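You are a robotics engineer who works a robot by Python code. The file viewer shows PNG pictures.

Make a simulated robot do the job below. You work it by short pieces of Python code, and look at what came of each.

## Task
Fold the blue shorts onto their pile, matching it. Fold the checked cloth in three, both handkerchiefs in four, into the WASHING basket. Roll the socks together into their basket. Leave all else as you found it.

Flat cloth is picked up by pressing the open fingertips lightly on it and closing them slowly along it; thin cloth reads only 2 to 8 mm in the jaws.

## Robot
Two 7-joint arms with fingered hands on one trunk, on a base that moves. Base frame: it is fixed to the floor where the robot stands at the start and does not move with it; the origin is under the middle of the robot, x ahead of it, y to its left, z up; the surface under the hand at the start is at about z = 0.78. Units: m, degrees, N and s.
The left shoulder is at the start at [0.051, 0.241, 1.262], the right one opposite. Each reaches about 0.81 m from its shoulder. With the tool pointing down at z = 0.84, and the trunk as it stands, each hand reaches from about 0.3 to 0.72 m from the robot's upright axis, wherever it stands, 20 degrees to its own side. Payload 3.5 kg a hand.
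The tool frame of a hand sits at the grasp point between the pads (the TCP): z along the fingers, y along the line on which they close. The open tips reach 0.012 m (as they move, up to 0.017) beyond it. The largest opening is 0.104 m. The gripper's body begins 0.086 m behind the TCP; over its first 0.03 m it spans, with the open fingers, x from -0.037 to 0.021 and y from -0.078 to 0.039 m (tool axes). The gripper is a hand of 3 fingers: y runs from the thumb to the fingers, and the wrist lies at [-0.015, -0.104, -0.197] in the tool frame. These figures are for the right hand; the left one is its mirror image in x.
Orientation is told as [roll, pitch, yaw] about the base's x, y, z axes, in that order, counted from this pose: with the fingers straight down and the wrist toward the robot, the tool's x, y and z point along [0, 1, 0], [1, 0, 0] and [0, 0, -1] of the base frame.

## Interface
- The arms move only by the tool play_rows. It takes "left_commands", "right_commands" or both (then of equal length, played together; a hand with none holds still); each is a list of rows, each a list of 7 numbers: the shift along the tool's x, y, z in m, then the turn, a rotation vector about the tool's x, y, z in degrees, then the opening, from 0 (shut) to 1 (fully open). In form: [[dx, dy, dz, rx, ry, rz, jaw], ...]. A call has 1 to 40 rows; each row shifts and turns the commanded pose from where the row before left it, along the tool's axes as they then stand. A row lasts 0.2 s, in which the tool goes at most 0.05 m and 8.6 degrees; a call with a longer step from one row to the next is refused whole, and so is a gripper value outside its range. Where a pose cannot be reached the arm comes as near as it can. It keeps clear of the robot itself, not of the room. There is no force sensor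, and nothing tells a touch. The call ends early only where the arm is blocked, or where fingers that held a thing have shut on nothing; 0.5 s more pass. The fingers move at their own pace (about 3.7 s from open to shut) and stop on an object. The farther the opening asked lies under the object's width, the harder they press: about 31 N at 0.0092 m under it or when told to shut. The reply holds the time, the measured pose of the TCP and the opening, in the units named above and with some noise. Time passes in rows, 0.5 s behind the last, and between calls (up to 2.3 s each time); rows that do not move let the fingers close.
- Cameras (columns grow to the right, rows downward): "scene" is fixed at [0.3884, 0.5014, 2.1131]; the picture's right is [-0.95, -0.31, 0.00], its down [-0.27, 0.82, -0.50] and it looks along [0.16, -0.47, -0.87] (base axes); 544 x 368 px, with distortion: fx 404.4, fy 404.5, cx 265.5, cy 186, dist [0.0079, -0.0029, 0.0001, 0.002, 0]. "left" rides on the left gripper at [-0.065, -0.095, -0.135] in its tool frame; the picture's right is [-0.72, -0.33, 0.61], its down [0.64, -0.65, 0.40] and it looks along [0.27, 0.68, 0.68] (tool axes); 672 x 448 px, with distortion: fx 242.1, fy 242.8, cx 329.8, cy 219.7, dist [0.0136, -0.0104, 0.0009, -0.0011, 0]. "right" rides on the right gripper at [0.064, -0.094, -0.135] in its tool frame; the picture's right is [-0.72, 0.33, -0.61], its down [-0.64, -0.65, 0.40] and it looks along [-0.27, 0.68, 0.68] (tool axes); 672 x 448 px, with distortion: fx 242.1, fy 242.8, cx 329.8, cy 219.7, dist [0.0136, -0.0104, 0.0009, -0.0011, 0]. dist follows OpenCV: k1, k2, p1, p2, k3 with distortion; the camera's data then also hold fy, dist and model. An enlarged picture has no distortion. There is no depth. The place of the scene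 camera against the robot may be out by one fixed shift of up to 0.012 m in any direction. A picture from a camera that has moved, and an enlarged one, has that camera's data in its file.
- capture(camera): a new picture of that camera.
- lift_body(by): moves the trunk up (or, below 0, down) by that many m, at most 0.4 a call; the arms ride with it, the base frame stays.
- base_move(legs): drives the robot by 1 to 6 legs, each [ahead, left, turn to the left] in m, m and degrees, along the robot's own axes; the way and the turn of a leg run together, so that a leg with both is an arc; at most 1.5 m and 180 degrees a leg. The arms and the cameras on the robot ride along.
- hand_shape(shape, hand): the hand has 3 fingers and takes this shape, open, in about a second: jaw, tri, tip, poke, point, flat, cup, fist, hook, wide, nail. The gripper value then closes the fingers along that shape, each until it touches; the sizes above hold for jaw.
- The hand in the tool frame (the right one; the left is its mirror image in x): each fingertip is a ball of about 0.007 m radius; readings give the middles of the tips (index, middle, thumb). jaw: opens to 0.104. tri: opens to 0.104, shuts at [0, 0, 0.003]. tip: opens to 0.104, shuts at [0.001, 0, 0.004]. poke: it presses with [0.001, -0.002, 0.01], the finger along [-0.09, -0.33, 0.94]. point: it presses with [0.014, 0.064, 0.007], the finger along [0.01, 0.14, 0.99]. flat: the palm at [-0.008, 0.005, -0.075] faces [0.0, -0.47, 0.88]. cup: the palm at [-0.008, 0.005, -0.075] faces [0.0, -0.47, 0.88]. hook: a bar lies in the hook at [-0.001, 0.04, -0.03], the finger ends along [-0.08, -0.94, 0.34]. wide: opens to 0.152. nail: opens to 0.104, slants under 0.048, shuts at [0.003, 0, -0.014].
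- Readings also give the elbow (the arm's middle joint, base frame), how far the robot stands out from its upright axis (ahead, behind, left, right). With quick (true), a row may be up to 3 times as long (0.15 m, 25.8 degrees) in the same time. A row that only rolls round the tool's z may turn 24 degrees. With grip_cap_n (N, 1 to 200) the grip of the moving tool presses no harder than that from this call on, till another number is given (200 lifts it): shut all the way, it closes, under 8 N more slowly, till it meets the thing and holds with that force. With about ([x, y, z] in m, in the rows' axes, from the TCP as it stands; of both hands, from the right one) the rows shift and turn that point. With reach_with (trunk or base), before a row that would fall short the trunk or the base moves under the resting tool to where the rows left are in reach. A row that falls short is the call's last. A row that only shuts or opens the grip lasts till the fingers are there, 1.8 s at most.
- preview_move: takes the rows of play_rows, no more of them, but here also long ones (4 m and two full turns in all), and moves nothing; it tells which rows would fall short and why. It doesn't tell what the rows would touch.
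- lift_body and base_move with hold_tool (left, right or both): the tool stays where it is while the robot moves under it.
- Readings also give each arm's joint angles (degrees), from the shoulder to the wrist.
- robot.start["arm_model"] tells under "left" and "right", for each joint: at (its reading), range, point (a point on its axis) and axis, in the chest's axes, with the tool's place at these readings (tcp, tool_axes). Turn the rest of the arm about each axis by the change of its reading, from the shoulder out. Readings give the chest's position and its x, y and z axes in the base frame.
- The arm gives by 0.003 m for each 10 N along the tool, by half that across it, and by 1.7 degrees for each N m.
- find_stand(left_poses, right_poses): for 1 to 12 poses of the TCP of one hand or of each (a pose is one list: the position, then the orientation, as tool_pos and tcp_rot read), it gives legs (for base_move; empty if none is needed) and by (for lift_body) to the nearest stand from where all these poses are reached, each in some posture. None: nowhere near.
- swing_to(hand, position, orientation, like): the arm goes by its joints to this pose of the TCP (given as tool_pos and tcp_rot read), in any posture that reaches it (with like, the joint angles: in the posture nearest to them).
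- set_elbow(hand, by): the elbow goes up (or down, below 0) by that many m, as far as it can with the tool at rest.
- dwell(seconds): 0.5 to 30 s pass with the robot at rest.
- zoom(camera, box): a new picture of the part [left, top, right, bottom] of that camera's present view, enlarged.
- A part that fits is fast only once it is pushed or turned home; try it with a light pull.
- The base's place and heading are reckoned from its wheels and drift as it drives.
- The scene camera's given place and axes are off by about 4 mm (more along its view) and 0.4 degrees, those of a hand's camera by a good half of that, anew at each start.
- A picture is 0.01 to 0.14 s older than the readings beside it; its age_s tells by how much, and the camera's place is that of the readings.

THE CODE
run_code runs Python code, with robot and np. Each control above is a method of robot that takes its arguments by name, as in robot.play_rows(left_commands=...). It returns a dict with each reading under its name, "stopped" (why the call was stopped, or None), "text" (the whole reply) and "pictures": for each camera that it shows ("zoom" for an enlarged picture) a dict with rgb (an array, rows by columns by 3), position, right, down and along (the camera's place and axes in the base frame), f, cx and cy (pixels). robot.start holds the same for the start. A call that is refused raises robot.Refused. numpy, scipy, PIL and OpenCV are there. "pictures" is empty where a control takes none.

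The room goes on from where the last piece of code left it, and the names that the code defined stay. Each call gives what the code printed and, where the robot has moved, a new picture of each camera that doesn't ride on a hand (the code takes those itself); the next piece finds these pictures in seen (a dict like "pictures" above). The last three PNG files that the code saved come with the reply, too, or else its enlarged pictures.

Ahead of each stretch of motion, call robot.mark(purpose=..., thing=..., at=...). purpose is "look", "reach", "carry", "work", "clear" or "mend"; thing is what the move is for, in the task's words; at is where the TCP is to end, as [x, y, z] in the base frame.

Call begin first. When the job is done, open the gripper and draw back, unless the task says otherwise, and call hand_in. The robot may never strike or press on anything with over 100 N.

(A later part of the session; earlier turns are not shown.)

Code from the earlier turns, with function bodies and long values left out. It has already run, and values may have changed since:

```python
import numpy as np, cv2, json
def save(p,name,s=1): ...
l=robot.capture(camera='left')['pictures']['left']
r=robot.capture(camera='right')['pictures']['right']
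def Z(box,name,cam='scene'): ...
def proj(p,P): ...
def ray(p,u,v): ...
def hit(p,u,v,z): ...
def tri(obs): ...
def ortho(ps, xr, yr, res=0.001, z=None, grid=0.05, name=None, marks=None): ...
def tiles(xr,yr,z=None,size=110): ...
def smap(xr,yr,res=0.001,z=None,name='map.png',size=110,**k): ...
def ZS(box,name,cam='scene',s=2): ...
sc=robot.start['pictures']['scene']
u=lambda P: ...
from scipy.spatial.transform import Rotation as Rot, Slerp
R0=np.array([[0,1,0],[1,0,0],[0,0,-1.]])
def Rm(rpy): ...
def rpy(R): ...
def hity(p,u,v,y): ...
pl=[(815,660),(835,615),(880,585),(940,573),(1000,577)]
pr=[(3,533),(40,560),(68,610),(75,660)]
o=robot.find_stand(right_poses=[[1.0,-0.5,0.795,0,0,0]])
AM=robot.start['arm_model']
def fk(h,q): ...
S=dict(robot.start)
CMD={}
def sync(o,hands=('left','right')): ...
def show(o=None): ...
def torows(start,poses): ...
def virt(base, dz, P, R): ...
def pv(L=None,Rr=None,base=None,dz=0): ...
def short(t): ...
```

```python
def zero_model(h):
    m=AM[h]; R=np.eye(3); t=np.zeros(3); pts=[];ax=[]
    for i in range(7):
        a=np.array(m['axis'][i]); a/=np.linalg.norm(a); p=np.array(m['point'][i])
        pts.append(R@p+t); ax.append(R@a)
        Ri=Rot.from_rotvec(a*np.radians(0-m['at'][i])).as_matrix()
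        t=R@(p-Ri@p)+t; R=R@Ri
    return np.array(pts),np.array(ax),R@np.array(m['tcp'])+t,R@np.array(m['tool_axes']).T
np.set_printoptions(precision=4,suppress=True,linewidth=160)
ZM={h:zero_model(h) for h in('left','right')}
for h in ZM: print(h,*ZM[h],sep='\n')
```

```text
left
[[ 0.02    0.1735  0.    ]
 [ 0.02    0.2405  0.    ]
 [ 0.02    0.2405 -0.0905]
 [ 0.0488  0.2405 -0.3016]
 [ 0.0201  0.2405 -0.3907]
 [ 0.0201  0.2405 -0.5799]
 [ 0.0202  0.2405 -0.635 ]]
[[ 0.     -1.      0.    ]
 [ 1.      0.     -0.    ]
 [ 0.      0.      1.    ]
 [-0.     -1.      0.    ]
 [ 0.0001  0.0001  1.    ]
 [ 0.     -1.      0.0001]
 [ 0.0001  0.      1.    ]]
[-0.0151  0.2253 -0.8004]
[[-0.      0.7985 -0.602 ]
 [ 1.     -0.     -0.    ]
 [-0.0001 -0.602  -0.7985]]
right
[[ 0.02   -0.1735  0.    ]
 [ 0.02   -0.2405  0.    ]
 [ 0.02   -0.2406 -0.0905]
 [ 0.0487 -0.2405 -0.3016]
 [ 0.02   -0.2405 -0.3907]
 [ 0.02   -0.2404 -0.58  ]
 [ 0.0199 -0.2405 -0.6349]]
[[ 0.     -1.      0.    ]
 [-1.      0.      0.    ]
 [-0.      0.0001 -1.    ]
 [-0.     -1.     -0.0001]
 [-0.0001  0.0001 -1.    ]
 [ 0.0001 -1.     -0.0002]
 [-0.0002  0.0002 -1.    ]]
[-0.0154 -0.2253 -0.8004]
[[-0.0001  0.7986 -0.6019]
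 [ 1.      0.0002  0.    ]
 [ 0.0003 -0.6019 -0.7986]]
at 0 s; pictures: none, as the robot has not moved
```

```python
RNG=np.array(AM['left']['range'])
E0=np.array([0.0288,0,-0.3016]);F0=np.array([-0.0288,0,-0.2783])
PSI=np.radians(np.arange(0,360,3.0))
def wrap(a): return (a+180)%360-180
def Ry(a): c,s=np.cos(a),np.sin(a); return np.array([[c,0,s],[0,1,0],[-s,0,c]])
def Rz(d): a=np.radians(d);c,s=np.cos(a),np.sin(a); return np.array([[c,-s,0],[s,c,0],[0,0,1]])
_q4=np.radians(np.linspace(11.5,175,400)); _d4=np.array([np.linalg.norm(E0+Ry(-q)@F0) for q in _q4])
def trunkdist(P):
    # rough distance from chest-frame points to the trunk
    z=P[...,2]
    hx=np.interp(z,[-0.5,-0.38,-0.15,0.05],[0.09,0.09,0.115,0.115]); hy=np.interp(z,[-0.5,-0.35,-0.1,0.05],[0.09,0.13,0.16,0.17])
    dx=np.maximum(np.abs(P[...,0])-hx+0.03,0);dy=np.maximum(np.abs(P[...,1])-hy+0.03,0);dz=np.maximum(z-0.3,0)
    return np.sqrt(dx**2+dy**2+dz**2)-0.03
def ik_all(h,P,R,chest):
    cp,cR=chest; s=1 if h=='left' else -1
    P=cR.T@(np.array(P)-cp); R=cR.T@R
    pts,ax,t0,Rt0=ZM[h]; Sh=pts[1]; W0=pts[5]
    Rw=R@Rt0.T; W=P-Rw@(t0-W0); v=W-Sh; d=np.linalg.norm(v)
    if d>_d4[0] or d<_d4[-1]: return None,d
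    q4=np.interp(-d,-_d4,_q4); w=E0+Ry(-q4)@F0
    a=w/d; b=np.array([0,1.,0]); A=np.stack([a,b,np.cross(a,b)],1)
    n=v/d; u=np.cross(n,[0,0,1.]); u/=np.linalg.norm(u); u2=np.cross(n,u)
    B=np.cos(PSI)[:,None]*u+np.sin(PSI)[:,None]*u2
    Bm=np.stack([np.tile(n,(len(PSI),1)),B,np.cross(n,B)],2)
    Rs=Bm@A.T
    import warnings
    with warnings.catch_warnings():
        warnings.simplefilter('ignore')
        e=Rot.from_matrix(Rs).as_euler('YXZ',degrees=True)
        f=Rot.from_matrix(np.transpose(Rs@Ry(-q4),(0,2,1))@Rw).as_euler('ZYZ',degrees=True)
    el=Sh+Rs@E0
    seg=np.stack([el+(W-el)*k for k in (0,0.33,0.66,1)]+[Sh+(el-Sh)*0.7,np.tile(W+(P-W)*0.5,(len(PSI),1))],1)
    clr=trunkdist(seg).min(1)-0.05
    out=[]
    for e_ in (e,np.stack([wrap(e[:,0]+180),wrap(180-e[:,1]),wrap(e[:,2]+180)],1)):
        for f_ in (f,np.stack([wrap(f[:,0]+180),-f[:,1],wrap(f[:,2]+180)],1)):
            q=np.stack([-e_[:,0],s*e_[:,1],s*e_[:,2],np.full(len(PSI),np.degrees(q4)),s*f_[:,0],-f_[:,1],s*f_[:,2]],1)
            mg=np.minimum(q-RNG[:,0],RNG[:,1]-q); mg[:,3]=min(np.degrees(q4)-15,144-np.degrees(q4))
            out.append(np.concatenate([q,np.minimum(mg.min(1),clr*500)[:,None],(el@cR.T+cp),np.tile(W@cR.T+cp,(len(PSI),1))],1))
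    return np.concatenate(out),d
CH0=(np.array(robot.start['chest position']),np.array(robot.start['chest axes']).T)
def chest_now(): return np.array(S['chest position']),np.array(S['chest axes']).T
def chest_at(base,dz=0):
    b=S['robot x, y, heading']; cp,cR=chest_now(); A=Rz(base[2]-b[2])
    return A@(cp-[b[0],b[1],0])+[base[0],base[1],dz],A@cR
def best(h,w,chest,neg=True):
    o,d=ik_all(h,w[:3],Rm(w[3:6]),chest)
    if o is None: return -100*abs(d-0.58)*5-15,None
    if neg: o=o[(o[:,5]<30)&(o[:,1]<95)]
    if len(o)==0: return -99,None
    i=o[:,7].argmax(); return o[i,7],o[i]
o,d=ik_all('left',CMD['left'][0],CMD['left'][1],CH0); i=np.abs(o[:,:7]-S['left_joint angles']).sum(1).argmin(); print(o[i])
o,d=ik_all('right',CMD['right'][0],CMD['right'][1],CH0); i=np.abs(o[:,:7]-S['right_joint angles']).sum(1).argmin(); print(o[i])
res=[]
for bx in (0.12,0.16,0.2,0.24):
  for by in (-0.25,-0.32,-0.4,-0.47):
    for th in (-15,0,15,30):
      for dz in (0,-0.08):
        ch=chest_at((bx,by,th),dz)
        ml=max((min(best('left',[*p,0,0,yl],ch)[0] for p in[(0.45,0.02,0.795),(0.44,-0.27,0.95),(0.43,-0.57,0.80)]),yl) for yl in(-45,-90))
        mr=max((min(best('right',[*p,0,0,yr],ch)[0] for p in[(0.86,-0.11,0.795),(0.855,-0.46,0.80)]),yr) for yr in(20,45))
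        res.append((min(ml[0],mr[0]),bx,by,th,dz,ml,mr))
res.sort(reverse=True)
for x in res[:10]: print(x)
```

```text
[ 78.468   30.4837 -89.7639 129.7923  37.1489 -97.5702  95.4419  14.2077   0.3141   0.3687   1.1849   0.2984   0.0894   1.1905]
[  15.679    20.1168   -4.9378  138.9761   16.534  -109.3255   19.4027    5.0239    0.132    -0.3419    0.9888    0.2996   -0.2597    1.1972]
(np.float64(-17.12080113509764), 0.24, -0.32, 30, -0.08, (np.float64(-17.12080113509764), -90), (np.float64(42.94674459861071), 45))
(np.float64(-17.406487676802293), 0.2, -0.32, 30, -0.08, (np.float64(-17.406487676802293), -90), (np.float64(26.049276797402555), 20))
(np.float64(-17.613833990588287), 0.24, -0.4, 30, -0.08, (np.float64(-9.27219771220033), -90), (np.float64(-17.613833990588287), 45))
(np.float64(-20.351054496080753), 0.2, -0.25, 30, 0, (np.float64(-20.351054496080753), -45), (np.float64(30.180107962828643), 20))
(np.float64(-20.500437808280672), 0.24, -0.25, 15, -0.08, (np.float64(-20.500437808280672), -90), (np.float64(28.792548665390534), 45))
(np.float64(-21.11703033235117), 0.24, -0.25, 30, 0, (np.float64(-21.11703033235117), -90), (np.float64(45.83279055984249), 20))
(np.float64(-21.17918163822653), 0.24, -0.32, 30, 0, (np.float64(-21.17918163822653), -90), (np.float64(21.60228021677503), 45))
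(np.float64(-21.32570155632056), 0.16, -0.32, 30, -0.08, (np.float64(-20.043671115047403), -45), (np.float64(-21.32570155632056), 20))
(np.float64(-22.595144227444283), 0.24, -0.32, 15, -0.08, (np.float64(-4.290445283039748), -90), (np.float64(-22.595144227444283), 20))
(np.float64(-22.74401922796796), 0.2, -0.25, 15, -0.08, (np.float64(-22.74401922796796), -90), (np.float64(-16.923499043195275), 20))
at 0 s; pictures: none, as the robot has not moved
```

```python
def segdist(a0,a1,b0,b1):
    t=np.linspace(0,1,12)[:,None]; A=a0+(a1-a0)*t;B=b0+(b1-b0)*t
    return np.linalg.norm(A[:,None]-B[None],axis=2).min()
def pair(wl,wr,ch):
    ml,ol=best('left',wl,ch);mr,orr=best('right',wr,ch)
    if ol is None or orr is None: return ml,mr,0
    sl=ch[0]+ch[1]@ZM['left'][0][1]; sr=ch[0]+ch[1]@ZM['right'][0][1]
    A=[sl,ol[8:11],ol[11:14],np.array(wl[:3])];B=[sr,orr[8:11],orr[11:14],np.array(wr[:3])]
    return ml,mr,min(segdist(A[i],A[i+1],B[j],B[j+1]) for i in range(3) for j in range(3))
for dz in (0,-0.06):
 for th in (20,30,40):
  for bx in (0.16,0.2,0.24):
    r1=[];r2=[]
    for by in np.arange(-0.1,-0.8,-0.04):
        ch=chest_at((bx,by,th),dz)
        for yl in (-45,-70):
            a=pair([0.45,0.015,0.795,0,0,yl],[0.865,-0.12,0.795,0,0,50],ch); r1.append((round(min(a[:2])),round(by,2),yl,round(a[2],2)))
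            a=pair([0.43,-0.56,0.80,0,0,yl],[0.855,-0.45,0.80,0,0,50],ch); r2.append((round(min(a[:2])),round(by,2),yl,round(a[2],2)))
    print(dz,th,bx,[tuple(map(float,x)) for x in sorted(r1)[::-1][:2]],[tuple(map(float,x)) for x in sorted(r2)[::-1][:2]])
```

```text
0 20 0.16 [(-22.0, -0.1, -45.0, 0.0), (-22.0, -0.1, -70.0, 0.0)] [(3.0, -0.38, -70.0, 0.24), (2.0, -0.42, -45.0, 0.24)]
0 20 0.2 [(28.0, -0.1, -70.0, 0.43), (27.0, -0.1, -45.0, 0.43)] [(24.0, -0.5, -70.0, 0.32), (18.0, -0.46, -70.0, 0.31)]
0 20 0.24 [(28.0, -0.18, -70.0, 0.43), (27.0, -0.1, -70.0, 0.43)] [(19.0, -0.58, -70.0, 0.36), (13.0, -0.54, -70.0, 0.36)]
0 30 0.16 [(28.0, -0.1, -45.0, 0.43), (28.0, -0.1, -70.0, 0.43)] [(19.0, -0.5, -70.0, 0.31), (15.0, -0.5, -45.0, 0.31)]
0 30 0.2 [(41.0, -0.1, -70.0, 0.43), (41.0, -0.14, -70.0, 0.43)] [(30.0, -0.54, -70.0, 0.35), (30.0, -0.58, -70.0, 0.36)]
0 30 0.24 [(40.0, -0.26, -70.0, 0.43), (37.0, -0.22, -70.0, 0.43)] [(31.0, -0.62, -70.0, 0.38), (24.0, -0.66, -70.0, 0.37)]
0 40 0.16 [(40.0, -0.14, -45.0, 0.43), (38.0, -0.18, -45.0, 0.43)] [(26.0, -0.58, -45.0, 0.35), (23.0, -0.58, -70.0, 0.35)]
0 40 0.2 [(49.0, -0.22, -70.0, 0.43), (46.0, -0.18, -70.0, 0.43)] [(34.0, -0.62, -70.0, 0.38), (31.0, -0.66, -45.0, 0.39)]
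0 40 0.24 [(50.0, -0.26, -70.0, 0.43), (49.0, -0.3, -70.0, 0.43)] [(36.0, -0.66, -70.0, 0.39), (35.0, -0.7, -70.0, 0.39)]
-0.06 20 0.16 [(20.0, -0.1, -45.0, 0.43), (20.0, -0.1, -70.0, 0.43)] [(20.0, -0.46, -70.0, 0.27), (14.0, -0.5, -45.0, 0.27)]
-0.06 20 0.2 [(24.0, -0.18, -70.0, 0.43), (23.0, -0.1, -70.0, 0.43)] [(25.0, -0.54, -70.0, 0.33), (20.0, -0.58, -70.0, 0.33)]
-0.06 20 0.24 [(23.0, -0.26, -70.0, 0.43), (19.0, -0.22, -70.0, 0.43)] [(14.0, -0.62, -70.0, 0.36), (13.0, -0.58, -70.0, 0.36)]
-0.06 30 0.16 [(40.0, -0.1, -70.0, 0.43), (40.0, -0.14, -70.0, 0.43)] [(26.0, -0.54, -70.0, 0.31), (25.0, -0.58, -45.0, 0.32)]
-0.06 30 0.2 [(37.0, -0.26, -70.0, 0.43), (35.0, -0.22, -70.0, 0.43)] [(31.0, -0.58, -70.0, 0.35), (28.0, -0.62, -70.0, 0.37)]
-0.06 30 0.24 [(35.0, -0.3, -70.0, 0.43), (32.0, -0.34, -70.0, 0.43)] [(21.0, -0.62, -70.0, 0.38), (19.0, -0.66, -70.0, 0.38)]
-0.06 40 0.16 [(46.0, -0.22, -70.0, 0.43), (43.0, -0.22, -45.0, 0.43)] [(32.0, -0.62, -45.0, 0.35), (29.0, -0.62, -70.0, 0.35)]
-0.06 40 0.2 [(49.0, -0.26, -70.0, 0.43), (47.0, -0.3, -70.0, 0.43)] [(35.0, -0.66, -70.0, 0.38), (34.0, -0.62, -70.0, 0.37)]
-0.06 40 0.24 [(51.0, -0.34, -70.0, 0.43), (45.0, -0.3, -70.0, 0.43)] [(28.0, -0.74, -70.0, 0.39), (27.0, -0.62, -70.0, 0.38)]
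at 0 s; pictures: none, as the robot has not moved
```

```python
def zoomat(cam,P,size,full=None):
    if full is None: full=sc if cam=='scene' else robot.capture(camera=cam)['pictures'][cam]
    H,W=full['rgb'].shape[:2]
    u,v=proj(full,np.array(P,float))
    if not(0<u<W and 0<v<H): return None
    w=size;h=size*H/W
    u0=min(max(u-w/2,0),W-w);v0=min(max(v-h/2,0),H-h)
    return robot.zoom(camera=cam,box=[int(u0),int(v0),int(u0+w),int(v0+h)])['pictures']['zoom']
feat={'hemL':(0.418,0.048),'hemLi':(0.408,-0.234),'hemRi':(0.405,-0.30),'hemR':(0.397,-0.585),'crotch':(0.597,-0.273),'seam':(0.828,-0.28),'sockA':(0.85,0.118),'tabL':(0.417,0.375)}
ZP={};rows=[]
for cam,full in(('scene',sc),('left',l),('right',r)):
    row=[]
    for k,P in feat.items():
        p=zoomat(cam,(*P,0.782),92 if cam=='scene' else 130,full); ZP[cam,k]=p
        if p is None: im=np.zeros((200,200,3),np.uint8)
        else: im=ortho(p,(P[0]-0.04,P[0]+0.04),(P[1]-0.04,P[1]+0.04),0.0004,0.782,grid=0)[:200,:200].copy()
        for t in range(0,200,25):
            im[t,::4]=255; im[::4,t]=255
        im[100,95:106]=(255,255,0); im[95:106,100]=(255,255,0)
        row.append(im)
    rows.append(np.hstack(row))
save(np.vstack(rows),'a.png')
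```

```text
at 0 s; pictures: a.png
```

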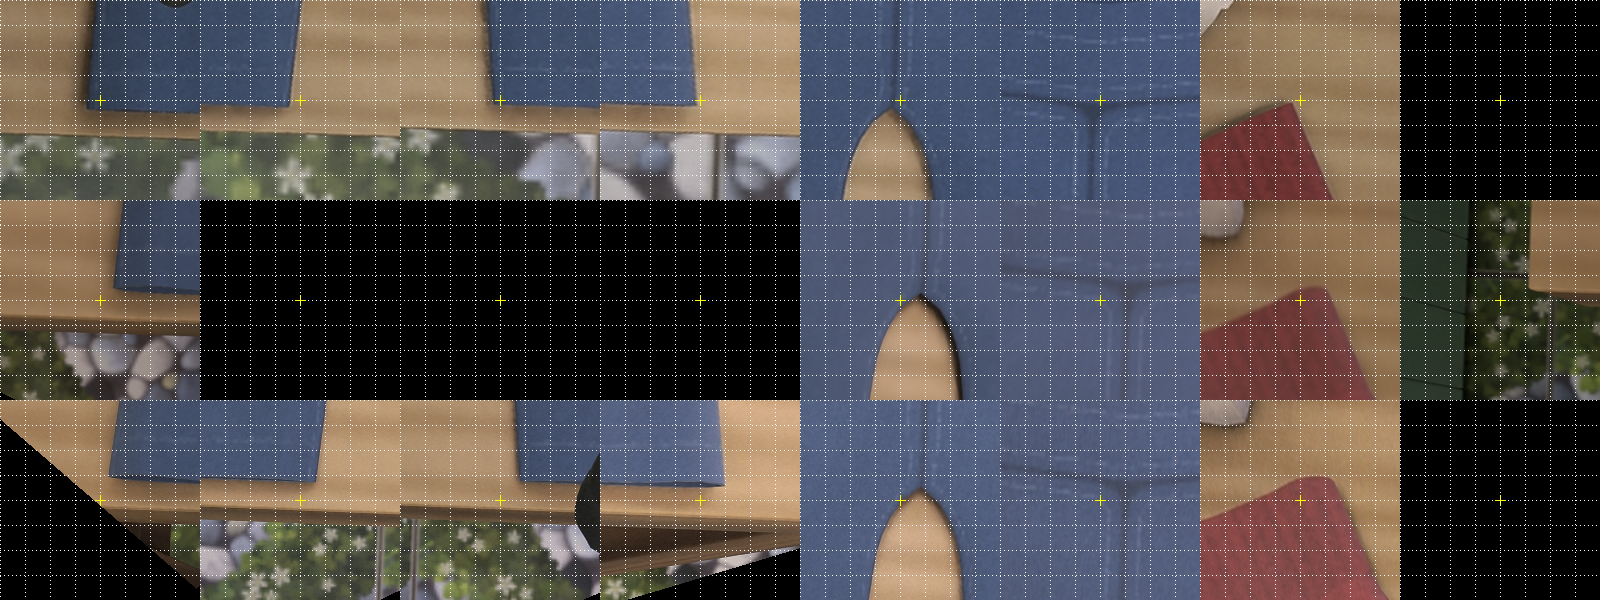

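```python
DRIFT=[0,0,0]  # true -> reckoned: shift x,y and turn about (0.6,-0.3)
def fix(p):
    if p.get('fixed'): return p
    q=dict(p); c=np.array([0.6,-0.3,0])
    A=Rz(-0.28+DRIFT[2]); t=np.array([0.0087+DRIFT[0],-0.0115+DRIFT[1],0])
    q['position']=A@(p['position']-c)+c+t
    for k in('right','down','along'): q[k]=A@p[k]
    q['fixed']=True; return q
def smap(xr,yr,res=0.001,z=None,name='map.png',size=110,**k):
    global TT
    TT=[fix(t) for t in tiles((xr[0]-0.02,xr[1]+0.02),(yr[0]-0.02,yr[1]+0.02),z,size)]
    return ortho(TT,xr,yr,res,z,name=name,**k)
REF0=smap((0.35,1.2),(-1.0,0.42),0.001,0.782,'map.png'); TREF=TT
def RT(yaw,tilt=0,roll=0):
    # yaw about the vertical, then tilt: fingers swing toward tool +y ; roll: fingers swing toward tool +x
    return Rm([0,0,yaw])@Rot.from_euler('x',-tilt,degrees=True).as_matrix()@Rot.from_euler('y',roll,degrees=True).as_matrix()
def W(x,y,z,yaw=0,tilt=0,roll=0): return [x,y,z,*rpy(RT(yaw,tilt,roll))]
print(RT(0,30)[:,2],RT(0,0,30)[:,2])
for dz in (0,-0.06):
 for th in (30,40):
  for bx in (0.2,0.23):
    r1=[];r2=[]
    for by in np.arange(-0.1,-0.8,-0.04):
        ch=chest_at((bx,by,th),dz)
        a=pair(W(0.45,0.008,0.795,-82),W(0.875,-0.135,0.795,80),ch); r1.append((round(by,2),round(a[0]),round(a[1])))
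        a=pair(W(0.43,-0.535,0.81,-95,-20),W(0.865,-0.43,0.81,88,20),ch); r2.append((round(by,2),round(a[0]),round(a[1])))
    print(dz,th,bx,'\n  ',[tuple(map(float,x)) for x in r1 if min(x[1:])>12],'\n  ',[tuple(map(float,x)) for x in r2 if min(x[1:])>12])
```

```text
[ 0.5    0.    -0.866] [ 0.     0.5   -0.866]
0 30 0.2 
   [] 
   []
0 30 0.23 
   [(-0.1, 40.0, 34.0), (-0.14, 40.0, 32.0), (-0.18, 41.0, 26.0), (-0.22, 43.0, 17.0)] 
   []
0 40 0.2 
   [(-0.1, 34.0, 35.0), (-0.14, 38.0, 34.0), (-0.18, 42.0, 30.0), (-0.22, 45.0, 24.0), (-0.26, 48.0, 14.0)] 
   []
0 40 0.23 
   [(-0.1, 38.0, 48.0), (-0.14, 43.0, 47.0), (-0.18, 47.0, 45.0), (-0.22, 50.0, 40.0), (-0.26, 53.0, 34.0), (-0.3, 55.0, 25.0)] 
   [(-0.58, 20.0, 28.0), (-0.62, 26.0, 19.0)]
-0.06 30 0.2 
   [(-0.1, 36.0, 34.0), (-0.14, 36.0, 31.0), (-0.18, 37.0, 26.0), (-0.22, 40.0, 17.0)] 
   []
-0.06 30 0.23 
   [(-0.1, 30.0, 48.0), (-0.14, 30.0, 46.0), (-0.18, 31.0, 42.0), (-0.22, 33.0, 37.0), (-0.26, 37.0, 28.0), (-0.3, 41.0, 13.0)] 
   [(-0.54, 13.0, 33.0), (-0.58, 23.0, 25.0)]
-0.06 40 0.2 
   [(-0.1, 36.0, 49.0), (-0.14, 41.0, 48.0), (-0.18, 45.0, 45.0), (-0.22, 48.0, 41.0), (-0.26, 51.0, 35.0), (-0.3, 53.0, 25.0)] 
   [(-0.58, 16.0, 31.0), (-0.62, 22.0, 23.0)]
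-0.06 40 0.23 
   [(-0.1, 38.0, 60.0), (-0.14, 39.0, 59.0), (-0.18, 40.0, 57.0), (-0.22, 43.0, 53.0), (-0.26, 47.0, 48.0), (-0.3, 51.0, 41.0), (-0.34, 52.0, 31.0), (-0.38, 50.0, 15.0)] 
   [(-0.58, 17.0, 45.0), (-0.62, 25.0, 39.0), (-0.66, 32.0, 31.0), (-0.7, 33.0, 17.0)]
at 0 s; pictures: map.png
```

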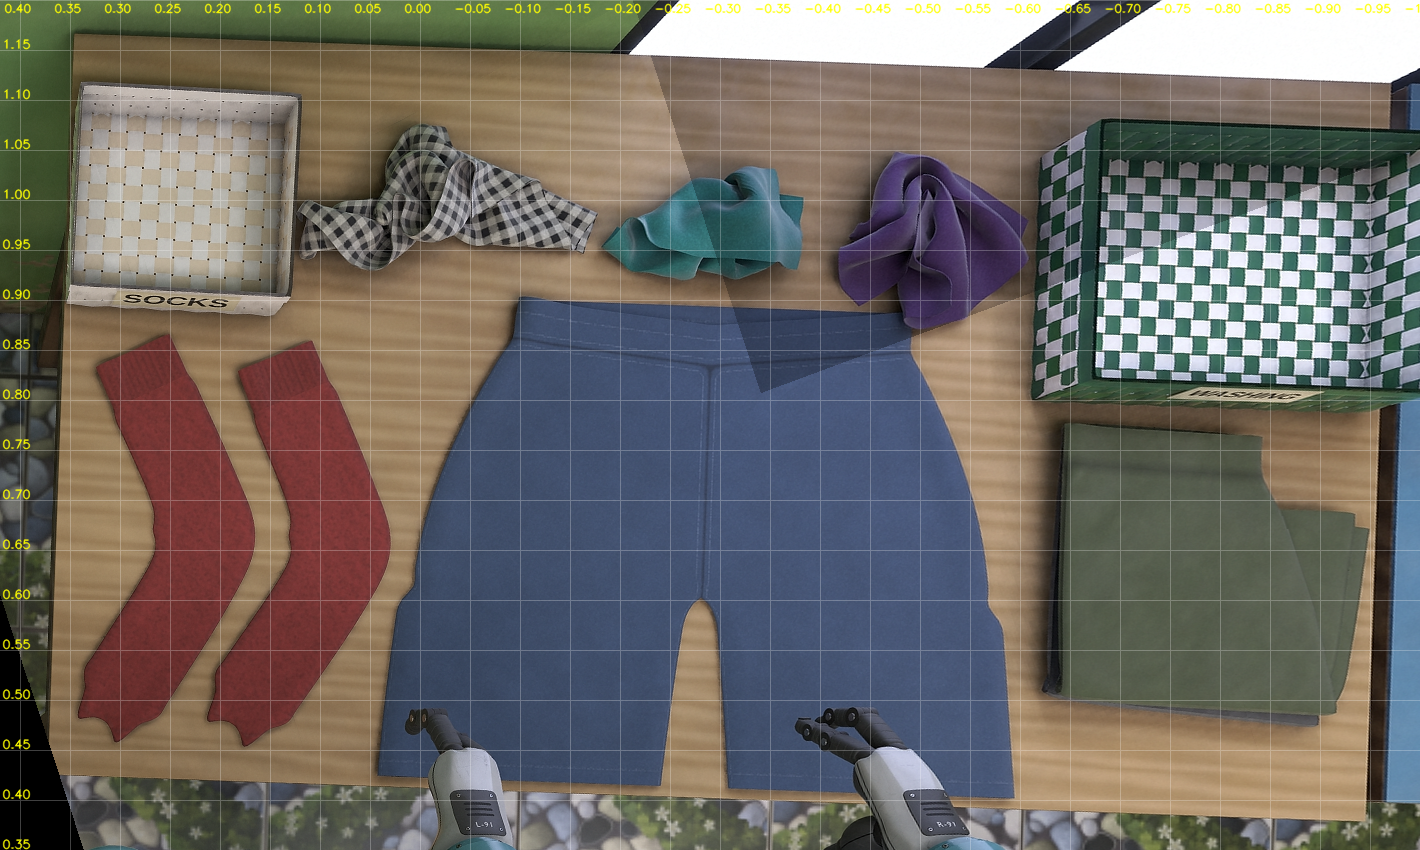

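```python
def upd(o,resync=False):
    global S
    S={k:v for k,v in o.items() if k!='pictures'}
    if resync or o.get('stopped'): sync(o)
    return o
def leg_to(x,y,th):
    b=S['robot x, y, heading']; d=Rz(-b[2])@np.array([x-b[0],y-b[1],0]); a=wrap(th-b[2])
    k=1 if abs(a)<1e-3 else np.radians(a)/2/np.sin(np.radians(a)/2)
    v=Rz(-a/2)@d*k
    return [float(v[0]),float(v[1]),float(a)]
def drive(x,y,th,**k):
    o=upd(robot.base_move(legs=[leg_to(x,y,th)],**k),True); show(); return o
def Tstand(b,p1,p2,dth):
    A=Rz(dth); q=A@(np.array([b[0],b[1],0])-[p1[0],p1[1],0])+[p2[0],p2[1],0]
    return (q[0],q[1],b[2]+dth)
for b1 in [(0.23,-0.25,35),(0.22,-0.24,36),(0.22,-0.26,38)]:
  for dth in (10,13):
    b2=Tstand(b1,(0.873,-0.195),(0.866,-0.38),dth)
    c1,c2=chest_at(b1),chest_at(b2)
    print(b1,np.round(b2,3),np.round(pair(W(0.45,0.01,0.795,-85),W(0.875,-0.132,0.795,80),c1),2),np.round(pair(W(0.445,-0.13,0.97,-95,-5),W(0.873,-0.195,0.885,80,5),c1),2),np.round(pair(W(0.43,-0.54,0.81,-95,-20),W(0.865,-0.435,0.81,90,20),c2),2))
```

```text
(0.23, -0.25, 35) [ 0.242 -0.546 45.   ] [51.58 24.1   0.45] [25.27 55.84  0.38] [ 1.17 43.68  0.27]
(0.23, -0.25, 35) [ 0.252 -0.578 48.   ] [51.58 24.1   0.45] [25.27 55.84  0.38] [ 6.62 48.09  0.29]
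(0.22, -0.24, 36) [ 0.231 -0.538 46.   ] [53.96 22.6   0.45] [28.75 54.25  0.37] [ 2.5  40.69  0.26]
(0.22, -0.24, 36) [ 0.24  -0.571 49.   ] [53.96 22.6   0.45] [28.75 54.25  0.37] [ 6.85 45.4   0.28]
(0.22, -0.26, 38) [ 0.234 -0.557 48.   ] [52.94 23.03  0.45] [30.36 55.3   0.38] [ 5.17 43.1   0.27]
(0.22, -0.26, 38) [ 0.244 -0.59  51.   ] [52.94 23.03  0.45] [30.36 55.3   0.38] [10.84 47.57  0.29]
at 0 s; pictures: none, as the robot has not moved
```

```python
for b1 in [(0.23,-0.28,38),(0.23,-0.29,40),(0.22,-0.27,38)]:
  for dth in (10,14):
    b2=Tstand(b1,(0.873,-0.19),(0.866,-0.39),dth)
    c1,c2=chest_at(b1),chest_at(b2)
    print(b1,np.round(b2,3),np.round(pair(W(0.45,0.01,0.795,-85),W(0.875,-0.132,0.795,78),c1),2),np.round(pair(W(0.445,-0.12,0.97,-90,0),W(0.873,-0.19,0.88,78,5),c1),2),
      [round(best('left',W(0.43,-0.54,0.81,y,t),c2)[0]) for y,t in[(-95,-20),(-95,-10),(-95,0),(-85,-10),(-85,0)]],round(best('right',W(0.865,-0.435,0.81,90,20),c2)[0]))
print(best('left',W(0.43,-0.54,0.81,-92,-10),c2)[1],best('right',W(0.865,-0.435,0.81,90,20),c2)[1])
print(best('left',W(0.45,0.01,0.795,-85),c1)[1],best('right',W(0.875,-0.132,0.795,78),c1)[1])
```

```text
(0.23, -0.28, 38) [ 0.248 -0.59  48.   ] [55.7  26.42  0.45] [27.34 57.31  0.42] [12, 22, 26, 21, 28] 46
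(0.23, -0.28, 38) [ 0.264 -0.633 52.   ] [55.7  26.42  0.45] [27.34 57.31  0.42] [21, 27, 30, 29, 33] 51
(0.23, -0.29, 40) [ 0.25 -0.6  50.  ] [53.33 28.71  0.45] [29.65 58.83  0.42] [14, 22, 26, 23, 29] 48
(0.23, -0.29, 40) [ 0.266 -0.643 54.   ] [53.33 28.71  0.45] [29.65 58.83  0.42] [22, 27, 30, 29, 33] 53
(0.22, -0.27, 38) [ 0.237 -0.582 48.   ] [53.48 22.72  0.45] [29.46 54.75  0.41] [13, 19, 24, 21, 27] 42
(0.22, -0.27, 38) [ 0.252 -0.626 52.   ] [53.48 22.72  0.45] [29.46 54.75  0.41] [20, 24, 27, 26, 31] 48
[ 43.7396   1.7571 -90.2269  96.6673  60.0719 -76.6863 -52.456   24.7571   0.226   -0.301    1.0269   0.4475  -0.4719   1.0224] [ 25.6665  46.438  -30.3663  62.6676 114.4715 -37.7975 -78.5722  47.6676   0.6984  -0.7843   1.0671   0.88    -0.6007   0.9597]
[ 58.9297  30.4773 -89.9314  84.7263  98.7587 -58.0814 -81.0059  53.4773   0.2086   0.1878   1.1013   0.4559   0.1154   0.9923] [  69.9249   31.0417 -103.6607   37.7205  137.831   -30.8341  -63.2149   22.7205    0.6811   -0.383     1.1411    0.868    -0.2373    0.9923]
at 0 s; pictures: none, as the robot has not moved
```

```python
robot.mark(purpose='reach',thing='blue shorts',at=[0.875,-0.132,0.795])
o=drive(0.22,-0.27,38)
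```

```text
t 2.6 base [0.2171, -0.2739, 37.0] chest [0.2455, -0.2561, 1.2642]
left [0.4966, 0.028, 0.993] [0.0, 0.1, 37.3] w 0.1038 err [0. 0. 0.] q [78.7, 30.5, -90.0, 129.7, 37.3, -97.4, 95.6] el [0.248, 0.209, 1.186]
right [0.6906, -0.2253, 0.9996] [0.1, 0.1, 37.1] w 0.1038 err [0. 0. 0.] q [15.7, 20.0, -4.9, 138.9, 16.6, -109.3, 19.3] el [0.532, -0.467, 0.989]
at 3 s; pictures: scene
```

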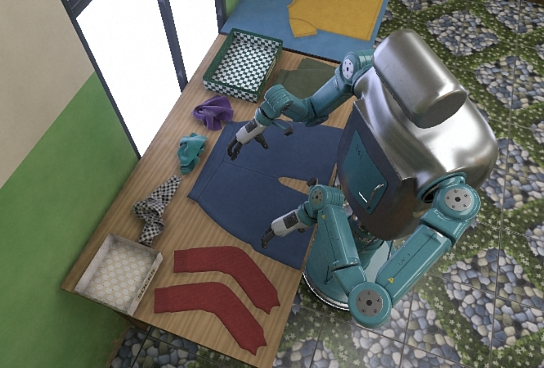

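```python
def cap(c): return robot.capture(camera=c)['pictures'][c]
def gfeat(im):
    f=im.astype(np.float32); s=f.sum(2)+30
    valid=cv2.erode((f.sum(2)>0).astype(np.uint8),np.ones((9,9),np.uint8))>0
    out=[]
    for c in ((f[...,0]-f[...,2])/s,(f[...,0]-f[...,1])/s):
        c=cv2.GaussianBlur(c,(0,0),1.5)
        out+=[cv2.Sobel(c,cv2.CV_32F,1,0)*valid,cv2.Sobel(c,cv2.CV_32F,0,1)*valid]
    g=np.stack(out,-1); n=np.linalg.norm(g,axis=2,keepdims=True)
    return g/(n+0.08)
def align(ref,im,xr,yr,res,M=25,ths=np.arange(-2.4,2.41,0.2)):
    A=gfeat(ref);B=gfeat(im); c=((yr[1]+0.3)/res,(xr[1]-0.6)/res); bst=None
    for th in ths:
        Ar=cv2.warpAffine(A,cv2.getRotationMatrix2D(c,float(th),1),(A.shape[1],A.shape[0]))
        sc_=sum(cv2.matchTemplate(cv2.copyMakeBorder(B[...,k].copy(),M,M,M,M,0),Ar[...,k].copy(),cv2.TM_CCORR) for k in range(4))
        i,j=np.unravel_index(sc_.argmax(),sc_.shape)
        if bst is None or sc_[i,j]>bst[0]: bst=(float(sc_[i,j]),-(i-M)*res,-(j-M)*res,float(th))
    return np.round(bst,4)
def drift_check(xr=(0.40,0.9),yr=(-0.6,0.36),z=0.782,ref=None,name='d.png',ths=np.arange(-2.4,2.41,0.2)):
    if ref is None: ref=smap(xr,yr,0.001,z,None,grid=0)
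    ims=[ref]
    for c in('left','right'):
        im=ortho(cap(c),xr,yr,0.001,z,grid=0); ims.append(im)
        print(c,align(ref,im,xr,yr,0.001,ths=ths))
    if name: save(np.vstack(ims),name,0.8)
xr,yr=(0.40,0.9),(-0.6,0.36)
drift_check(xr,yr,ref=ortho(TREF,xr,yr,0.001,0.782,grid=0))
```

```text
left [10990.6895     0.        -0.006     -0.2   ]
right [10476.8691    -0.002     -0.003     -0.6   ]
at 3 s; pictures: d.png
```

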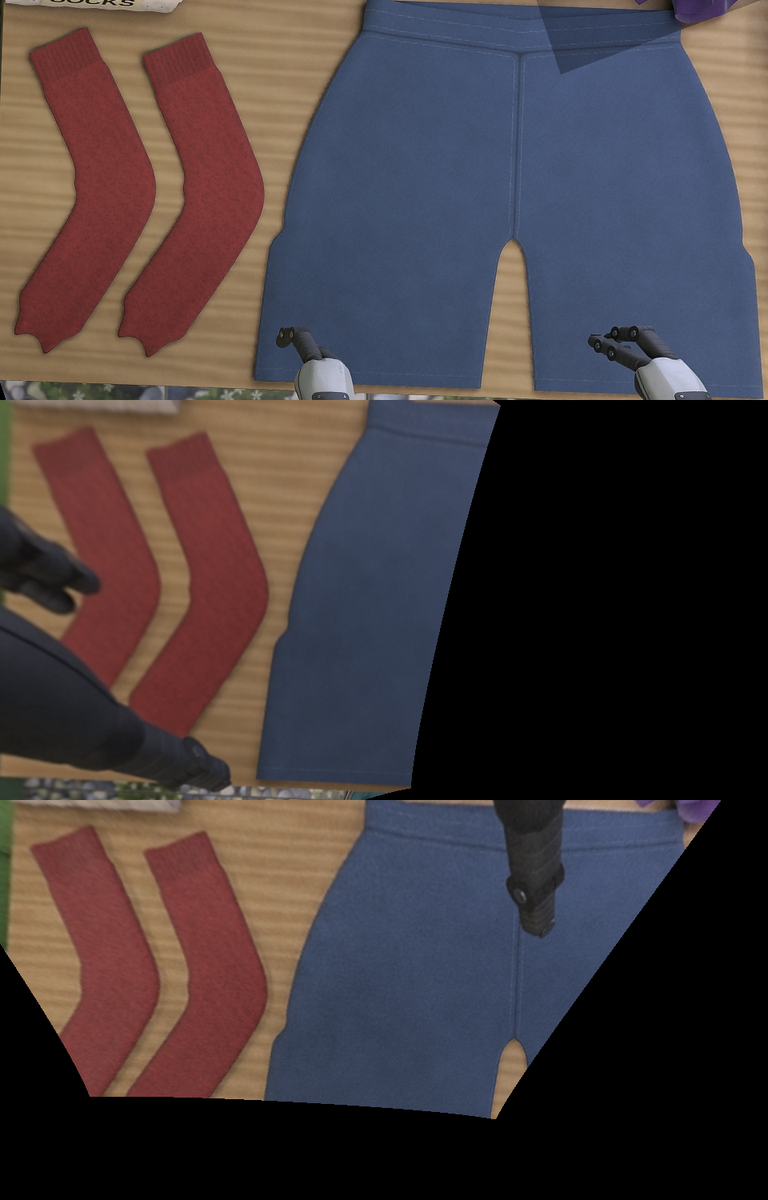

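```python
DRIFT[:]=[-0.001,-0.004,-0.4]
from scipy.interpolate import PchipInterpolator, CubicHermiteSpline
JW=0.104
def K(x,y,z,yaw=0,tilt=0,roll=0,w=None): return (np.array([x,y,z],float),RT(yaw,tilt,roll),None if w is None else w/JW)
def ang(A,B): return np.degrees(Rot.from_matrix(A.T@B).magnitude())
def plan(L=None,R=None,v=0.035,wv=6.5,minrows=2,ease=True,durs=None):
    hs={h:k for h,k in(('left',L),('right',R)) if k}
    ks={}
    for h,k in hs.items():
        seq=[tuple(CMD[h])]
        for P,Q,j in k: seq.append((np.array(P,float),Q,seq[-1][2] if j is None else j))
        ks[h]=seq
    n=len(next(iter(ks.values())))-1
    vs=np.broadcast_to(v,(n,))
    d=np.array([max(max(np.linalg.norm(s[i+1][0]-s[i][0])/vs[i],ang(s[i][1],s[i+1][1])/wv,abs(s[i+1][2]-s[i][2])/0.054,0.6) for s in ks.values()) for i in range(n)])
    if durs is not None: d=np.maximum(d,durs)
    t=np.r_[0,np.cumsum(d)]; N=max(minrows,int(np.ceil(t[-1]+(1.5 if ease else 0))))
    while True:
        vel=np.ones(N)
        if ease and N>=4: vel[0]=vel[-1]=0.45; vel[1]=min(vel[1],0.85); vel[-2]=min(vel[-2],0.85)
        tt=np.cumsum(vel)/vel.sum()*t[-1]; tt[-1]=t[-1]; tt=np.minimum(tt,t[-1])
        out={};ok=True
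        for h,s in ks.items():
            Ps=np.array([x[0] for x in s])
            P=PchipInterpolator(t,Ps)(tt) if n>1 else Ps[0]+np.outer(tt/t[-1],Ps[1]-Ps[0])
            Q=Slerp(t,Rot.from_matrix(np.array([x[1] for x in s])))(tt).as_matrix()
            J=np.interp(tt,t,[x[2] for x in s])
            poses=list(zip(P,Q,J)); rows=torows(s[0],poses); a=np.array(rows)
            if np.linalg.norm(a[:,:3],axis=1).max()>0.0495 or np.linalg.norm(a[:,3:6],axis=1).max()>8.5: ok=False
            out[h]=poses
        if ok: return out
        N+=1
def cat(*pls):
    return {h:sum((p[h] for p in pls),[]) for h in pls[0]}
def check(pl):
    n=len(next(iter(pl.values()))); idx=np.unique(np.linspace(0,n-1,min(n,40)).round().astype(int))
    try: t=robot.preview_move(**{h+'_commands':torows(CMD[h],[p[i] for i in idx]) for h,p in pl.items()})['text']
    except robot.Refused as e: t='refused '+str(e)
    return n,short(t.split('\n'))
def play(pl,verbose=True,force=False,**kw):
    n,t=check(pl)
    if 'every row is in reach' not in t and not force: raise RuntimeError('preview: '+t)
    nb=int(np.ceil(n/40)); ed=np.linspace(0,n,nb+1).round().astype(int)
    for a,b in zip(ed[:-1],ed[1:]):
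        o=robot.play_rows(**{h+'_commands':torows(CMD[h],p[a:b]) for h,p in pl.items()},**kw)
        for h,p in pl.items(): CMD[h]=[p[b-1][0].copy(),p[b-1][1].copy(),float(p[b-1][2])]
        upd(o)
        if o.get('stopped'): show(); print(o['text'][:600]); raise RuntimeError('stopped: '+str(o['stopped']))
    if verbose: show()
    return o
def go(L=None,R=None,verbose=True,force=False,cap_n=None,**k):
    return play(plan(L,R,**k),verbose,force,**({} if cap_n is None else {'grip_cap_n':cap_n}))
def rk(x,y):
    c=np.array([0.6,-0.3,0]); return (Rz(DRIFT[2])@(np.array([x,y,0])-c)+c+[DRIFT[0],DRIFT[1],0])[:2]
print(rk(0.4245,0.043),rk(0.901,-0.101))
pl=plan([K(0.465,0.012,0.90,-45,w=0.05),K(0.452,0.005,0.835,-85,w=0.035)],[K(0.83,-0.155,0.91,65,w=0.05),K(0.876,-0.138,0.835,80,w=0.035)])
print(check(pl))
```

```text
[0.4259 0.0402] [ 0.9014 -0.1071]
(21, 'every row is in reach')
at 3 s; pictures: scene
```

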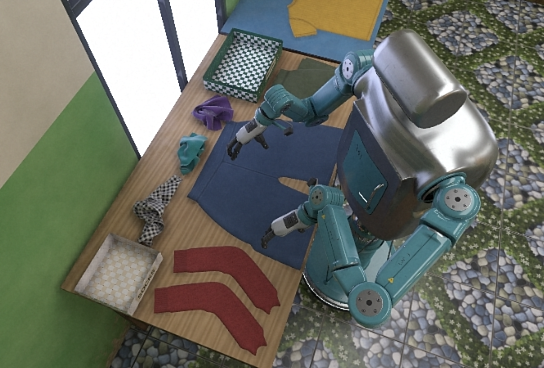

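```python
robot.mark(purpose='reach',thing='blue shorts, left hem and waist corners',at=[0.452,0.005,0.795])
o=play(pl)
print(S['left_fingertips'],S['right_fingertips'])
def hands(name='h.png',s=1.15):
    global l,r
    l=cap('left');r=cap('right'); save(np.hstack([l['rgb'],r['rgb']]),name,s)
def tips(h):
    return np.array(S[h+'_tool_pos'])+np.array(S[h+'_fingertips'])@Rm(S[h+'_tcp_rot']).T
def local(h,z=0.783,half=0.07,c=None,name=None,res=0.0003):
    c=S[h+'_tool_pos'] if c is None else c
    full=cap(h); zp=zoomat(h,(c[0],c[1],z),260,full)
    return ortho([full]+([zp] if zp else []),(c[0]-half,c[0]+half),(c[1]-half,c[1]+half),res,z,grid=0.02,name=name,marks=list(tips(h)))
hands()
local('left',name='a.png');local('right',name='b.png');
```

```text
t 7.2 base [0.2175, -0.2741, 37.0] chest [0.2459, -0.2561, 1.2635]
left [0.4519, 0.0042, 0.8352] [-0.2, 0.1, -85.1] w 0.0354 err [-0.1 -0.8  0.2] q [76.8, 32.0, -109.4, 92.6, 112.9, -47.5, -79.2] el [0.235, 0.21, 1.169]
right [0.8761, -0.1376, 0.8355] [0.1, -0.1, 80.2] w 0.0331 err [0.1 0.4 0.5] q [46.7, 19.4, -11.5, 47.6, 51.7, -64.8, -55.1] el [0.633, -0.383, 1.067]
[[-0.0053, 0.0235, 0.0034], [0.0106, 0.0241, 0.0039], [-0.0004, -0.0255, 0.0031]] [[0.0061, 0.0238, 0.0041], [-0.0111, 0.0249, 0.0034], [-0.0003, -0.0251, 0.002]]
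at 7 s; pictures: scene, h.png, a.png, b.png
```

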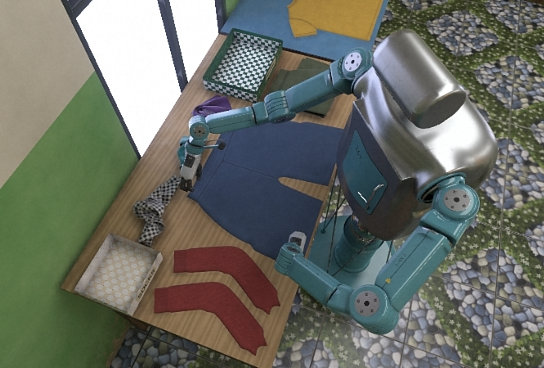

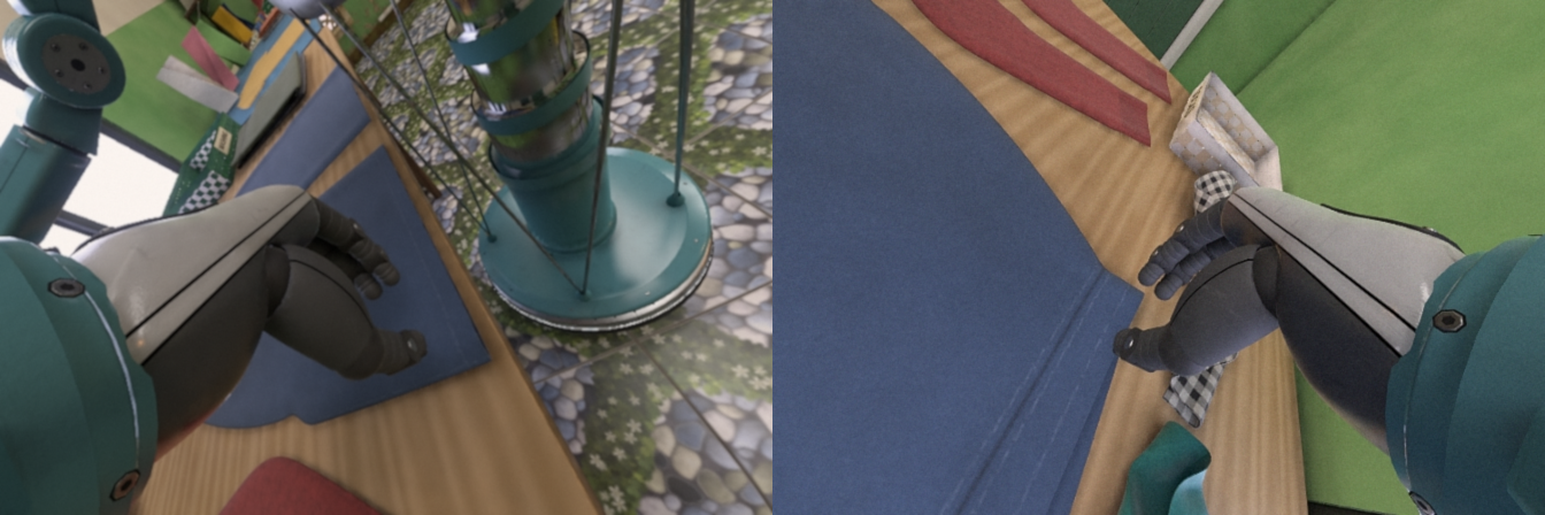

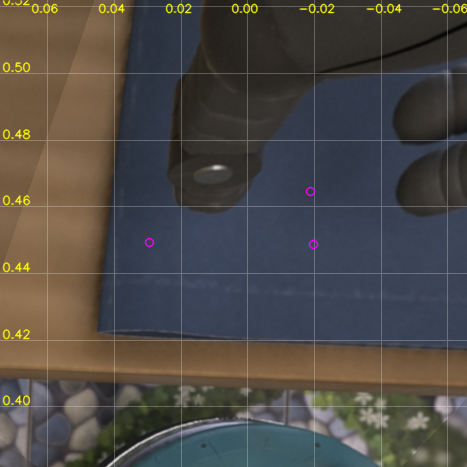

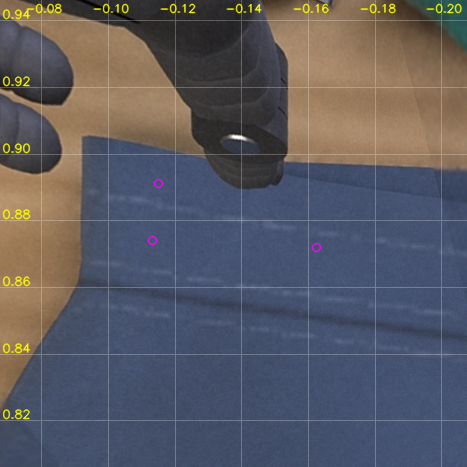

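```python
o=go([K(0.449,0.009,0.81,-85),K(0.449,0.009,0.7905,-85)],[K(0.870,-0.133,0.81,80),K(0.870,-0.133,0.7905,80)],v=[0.02,0.008])
print(S['left_fingertips'],S['right_fingertips']); print(tips('left'),tips('right'))
hands()
```

```text
t 8.9 base [0.2175, -0.2742, 37.0] chest [0.2446, -0.2567, 1.265]
left [0.4496, 0.0086, 0.7931] [-0.1, -0.1, -85.0] w 0.0354 err [ 0.6 -0.4  2.6] q [71.1, 29.6, -109.3, 84.7, 114.0, -46.4, -85.9] el [0.238, 0.197, 1.143]
right [0.8704, -0.1326, 0.7932] [0.0, -0.1, 80.1] w 0.0339 err [0.4 0.4 2.7] q [49.1, 16.1, -11.1, 34.2, 53.2, -57.2, -63.6] el [0.632, -0.363, 1.074]
[[-0.0053, 0.0235, 0.0034], [0.0104, 0.0241, 0.0043], [-0.0004, -0.0255, 0.0031]] [[0.0061, 0.0238, 0.0041], [-0.0115, 0.0245, 0.0039], [-0.0003, -0.0251, 0.002]]
[[ 0.4464 -0.0153  0.7898]
 [ 0.4621 -0.0145  0.7888]
 [ 0.447   0.034   0.79  ]] [[ 0.8685 -0.1081  0.7891]
 [ 0.8859 -0.1104  0.7893]
 [ 0.8664 -0.1574  0.7912]]
at 9 s; pictures: scene, h.png
```

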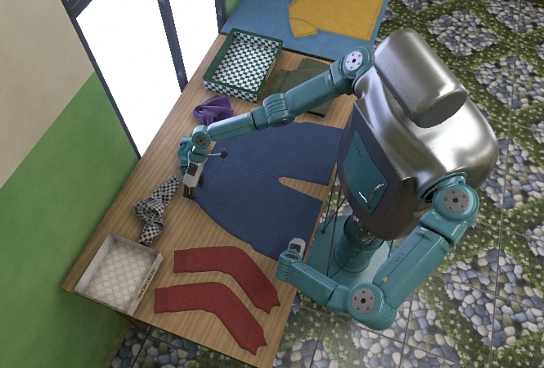

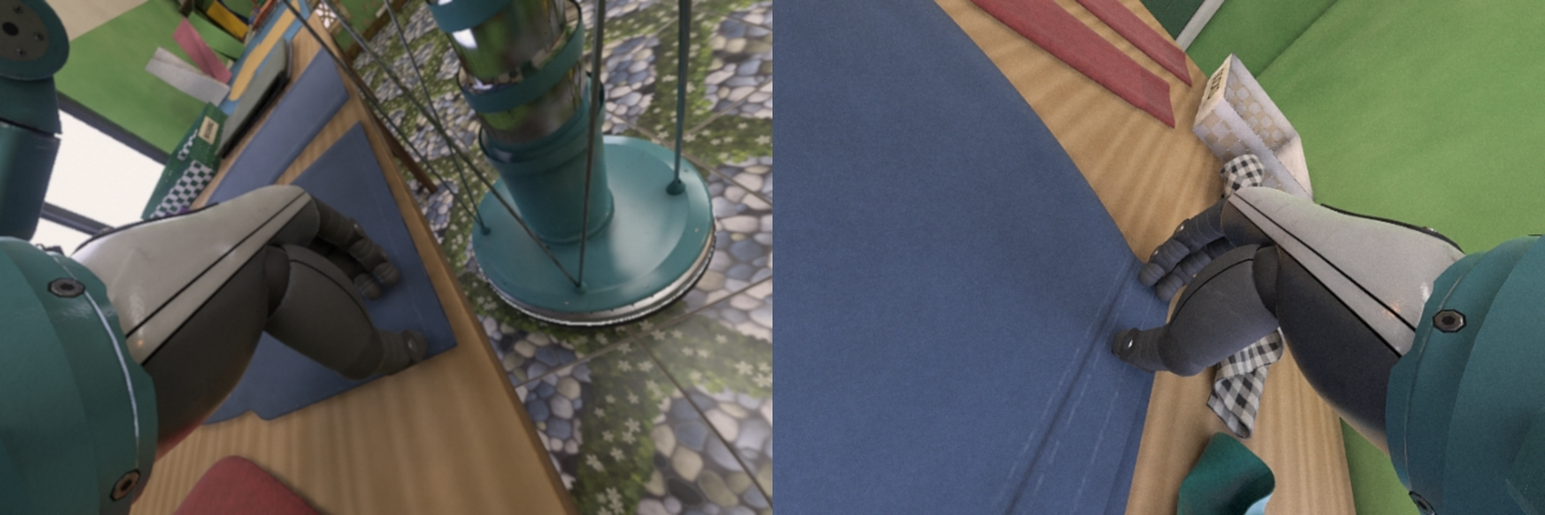

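```python
robot.mark(purpose='work',thing='blue shorts: pinch the left side',at=[0.449,0.009,0.7915])
o=go([K(0.449,0.009,0.791,-85,1,w=0.031),K(0.449,0.009,0.7915,-85,1,w=0.0),K(0.449,0.009,0.7915,-85,1,w=0.0)],[K(0.870,-0.133,0.791,80,2,w=0.031),K(0.870,-0.133,0.7915,80,2,w=0.0),K(0.870,-0.133,0.7915,80,2,w=0.0)],durs=[1,9,1],ease=False)
print(S['left_fingertips'],S['right_fingertips'])
def pinchpics(name='h.png',hs=('left','right'),s=1.1):
    ims=[robot.zoom(camera=h,box=[220,170,460,330] if h=='left' else [212,170,452,330])['pictures']['zoom']['rgb'] for h in hs]
    save(np.hstack(ims),name,s)
pinchpics()
```

```text
t 12.4 base [0.2175, -0.2741, 37.0] chest [0.2452, -0.2566, 1.2649]
left [0.4498, 0.0086, 0.7932] [0.2, -1.1, -85.1] w 0.0061 err [ 0.8 -0.4  1.7] q [70.4, 30.1, -108.3, 84.3, 114.9, -46.9, -87.7] el [0.235, 0.198, 1.141]
right [0.8706, -0.1332, 0.7919] [-0.2, -1.9, 80.2] w 0.0026 err [ 0.6 -0.2  0.4] q [47.4, 16.5, -10.0, 36.0, 54.6, -56.7, -64.8] el [0.629, -0.368, 1.068]
[[-0.0048, 0.0094, 0.0032], [0.0111, 0.008, 0.0018], [-0.0011, -0.0037, 0.0008]] [[0.0054, 0.0048, 0.0036], [-0.0096, 0.0055, 0.0016], [-0.0012, 0.0029, -0.0017]]
at 12 s; pictures: scene, h.png
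```

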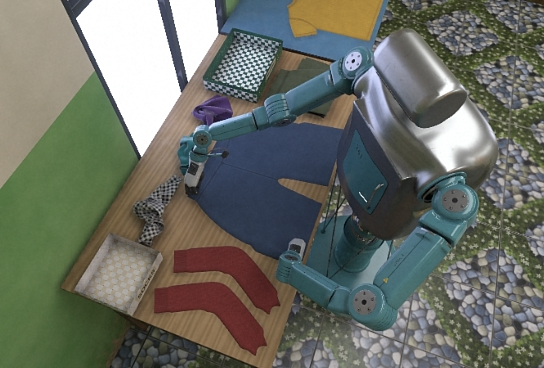

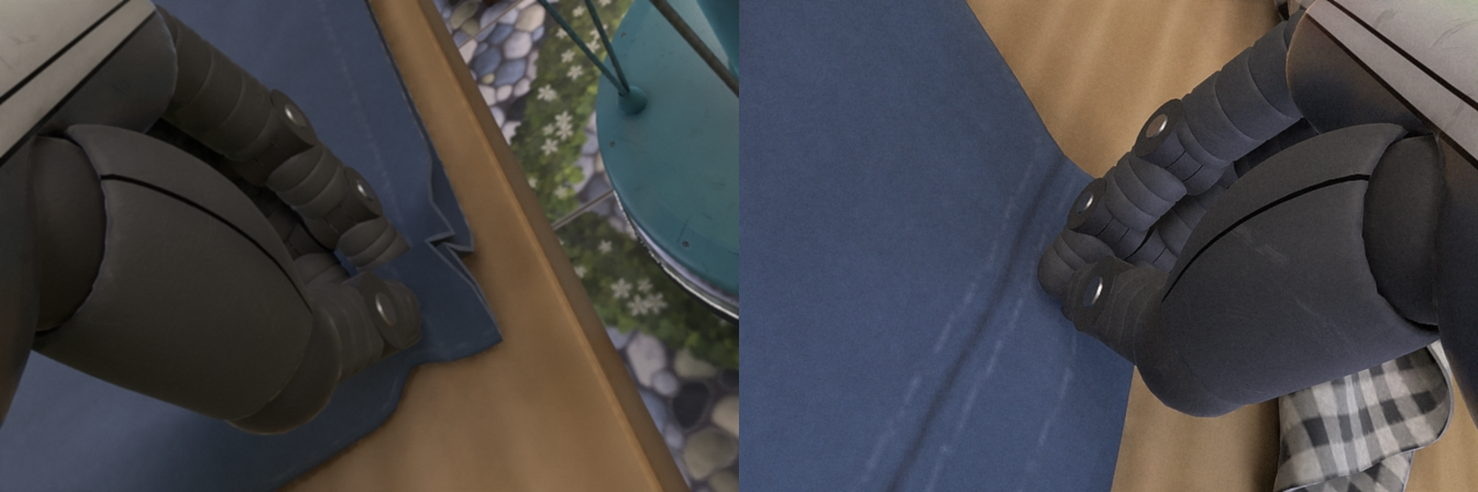

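```python
p=robot.zoom(camera='right',box=[280,215,392,290])['pictures']['zoom']; save(p,'a.png',1.3)
p=zoomat('scene',(0.87,-0.13,0.79),90); save(p,'b.png',1.6)
local('right',name='c.png');
```

```text
at 12 s; pictures: a.png, b.png, c.png
```

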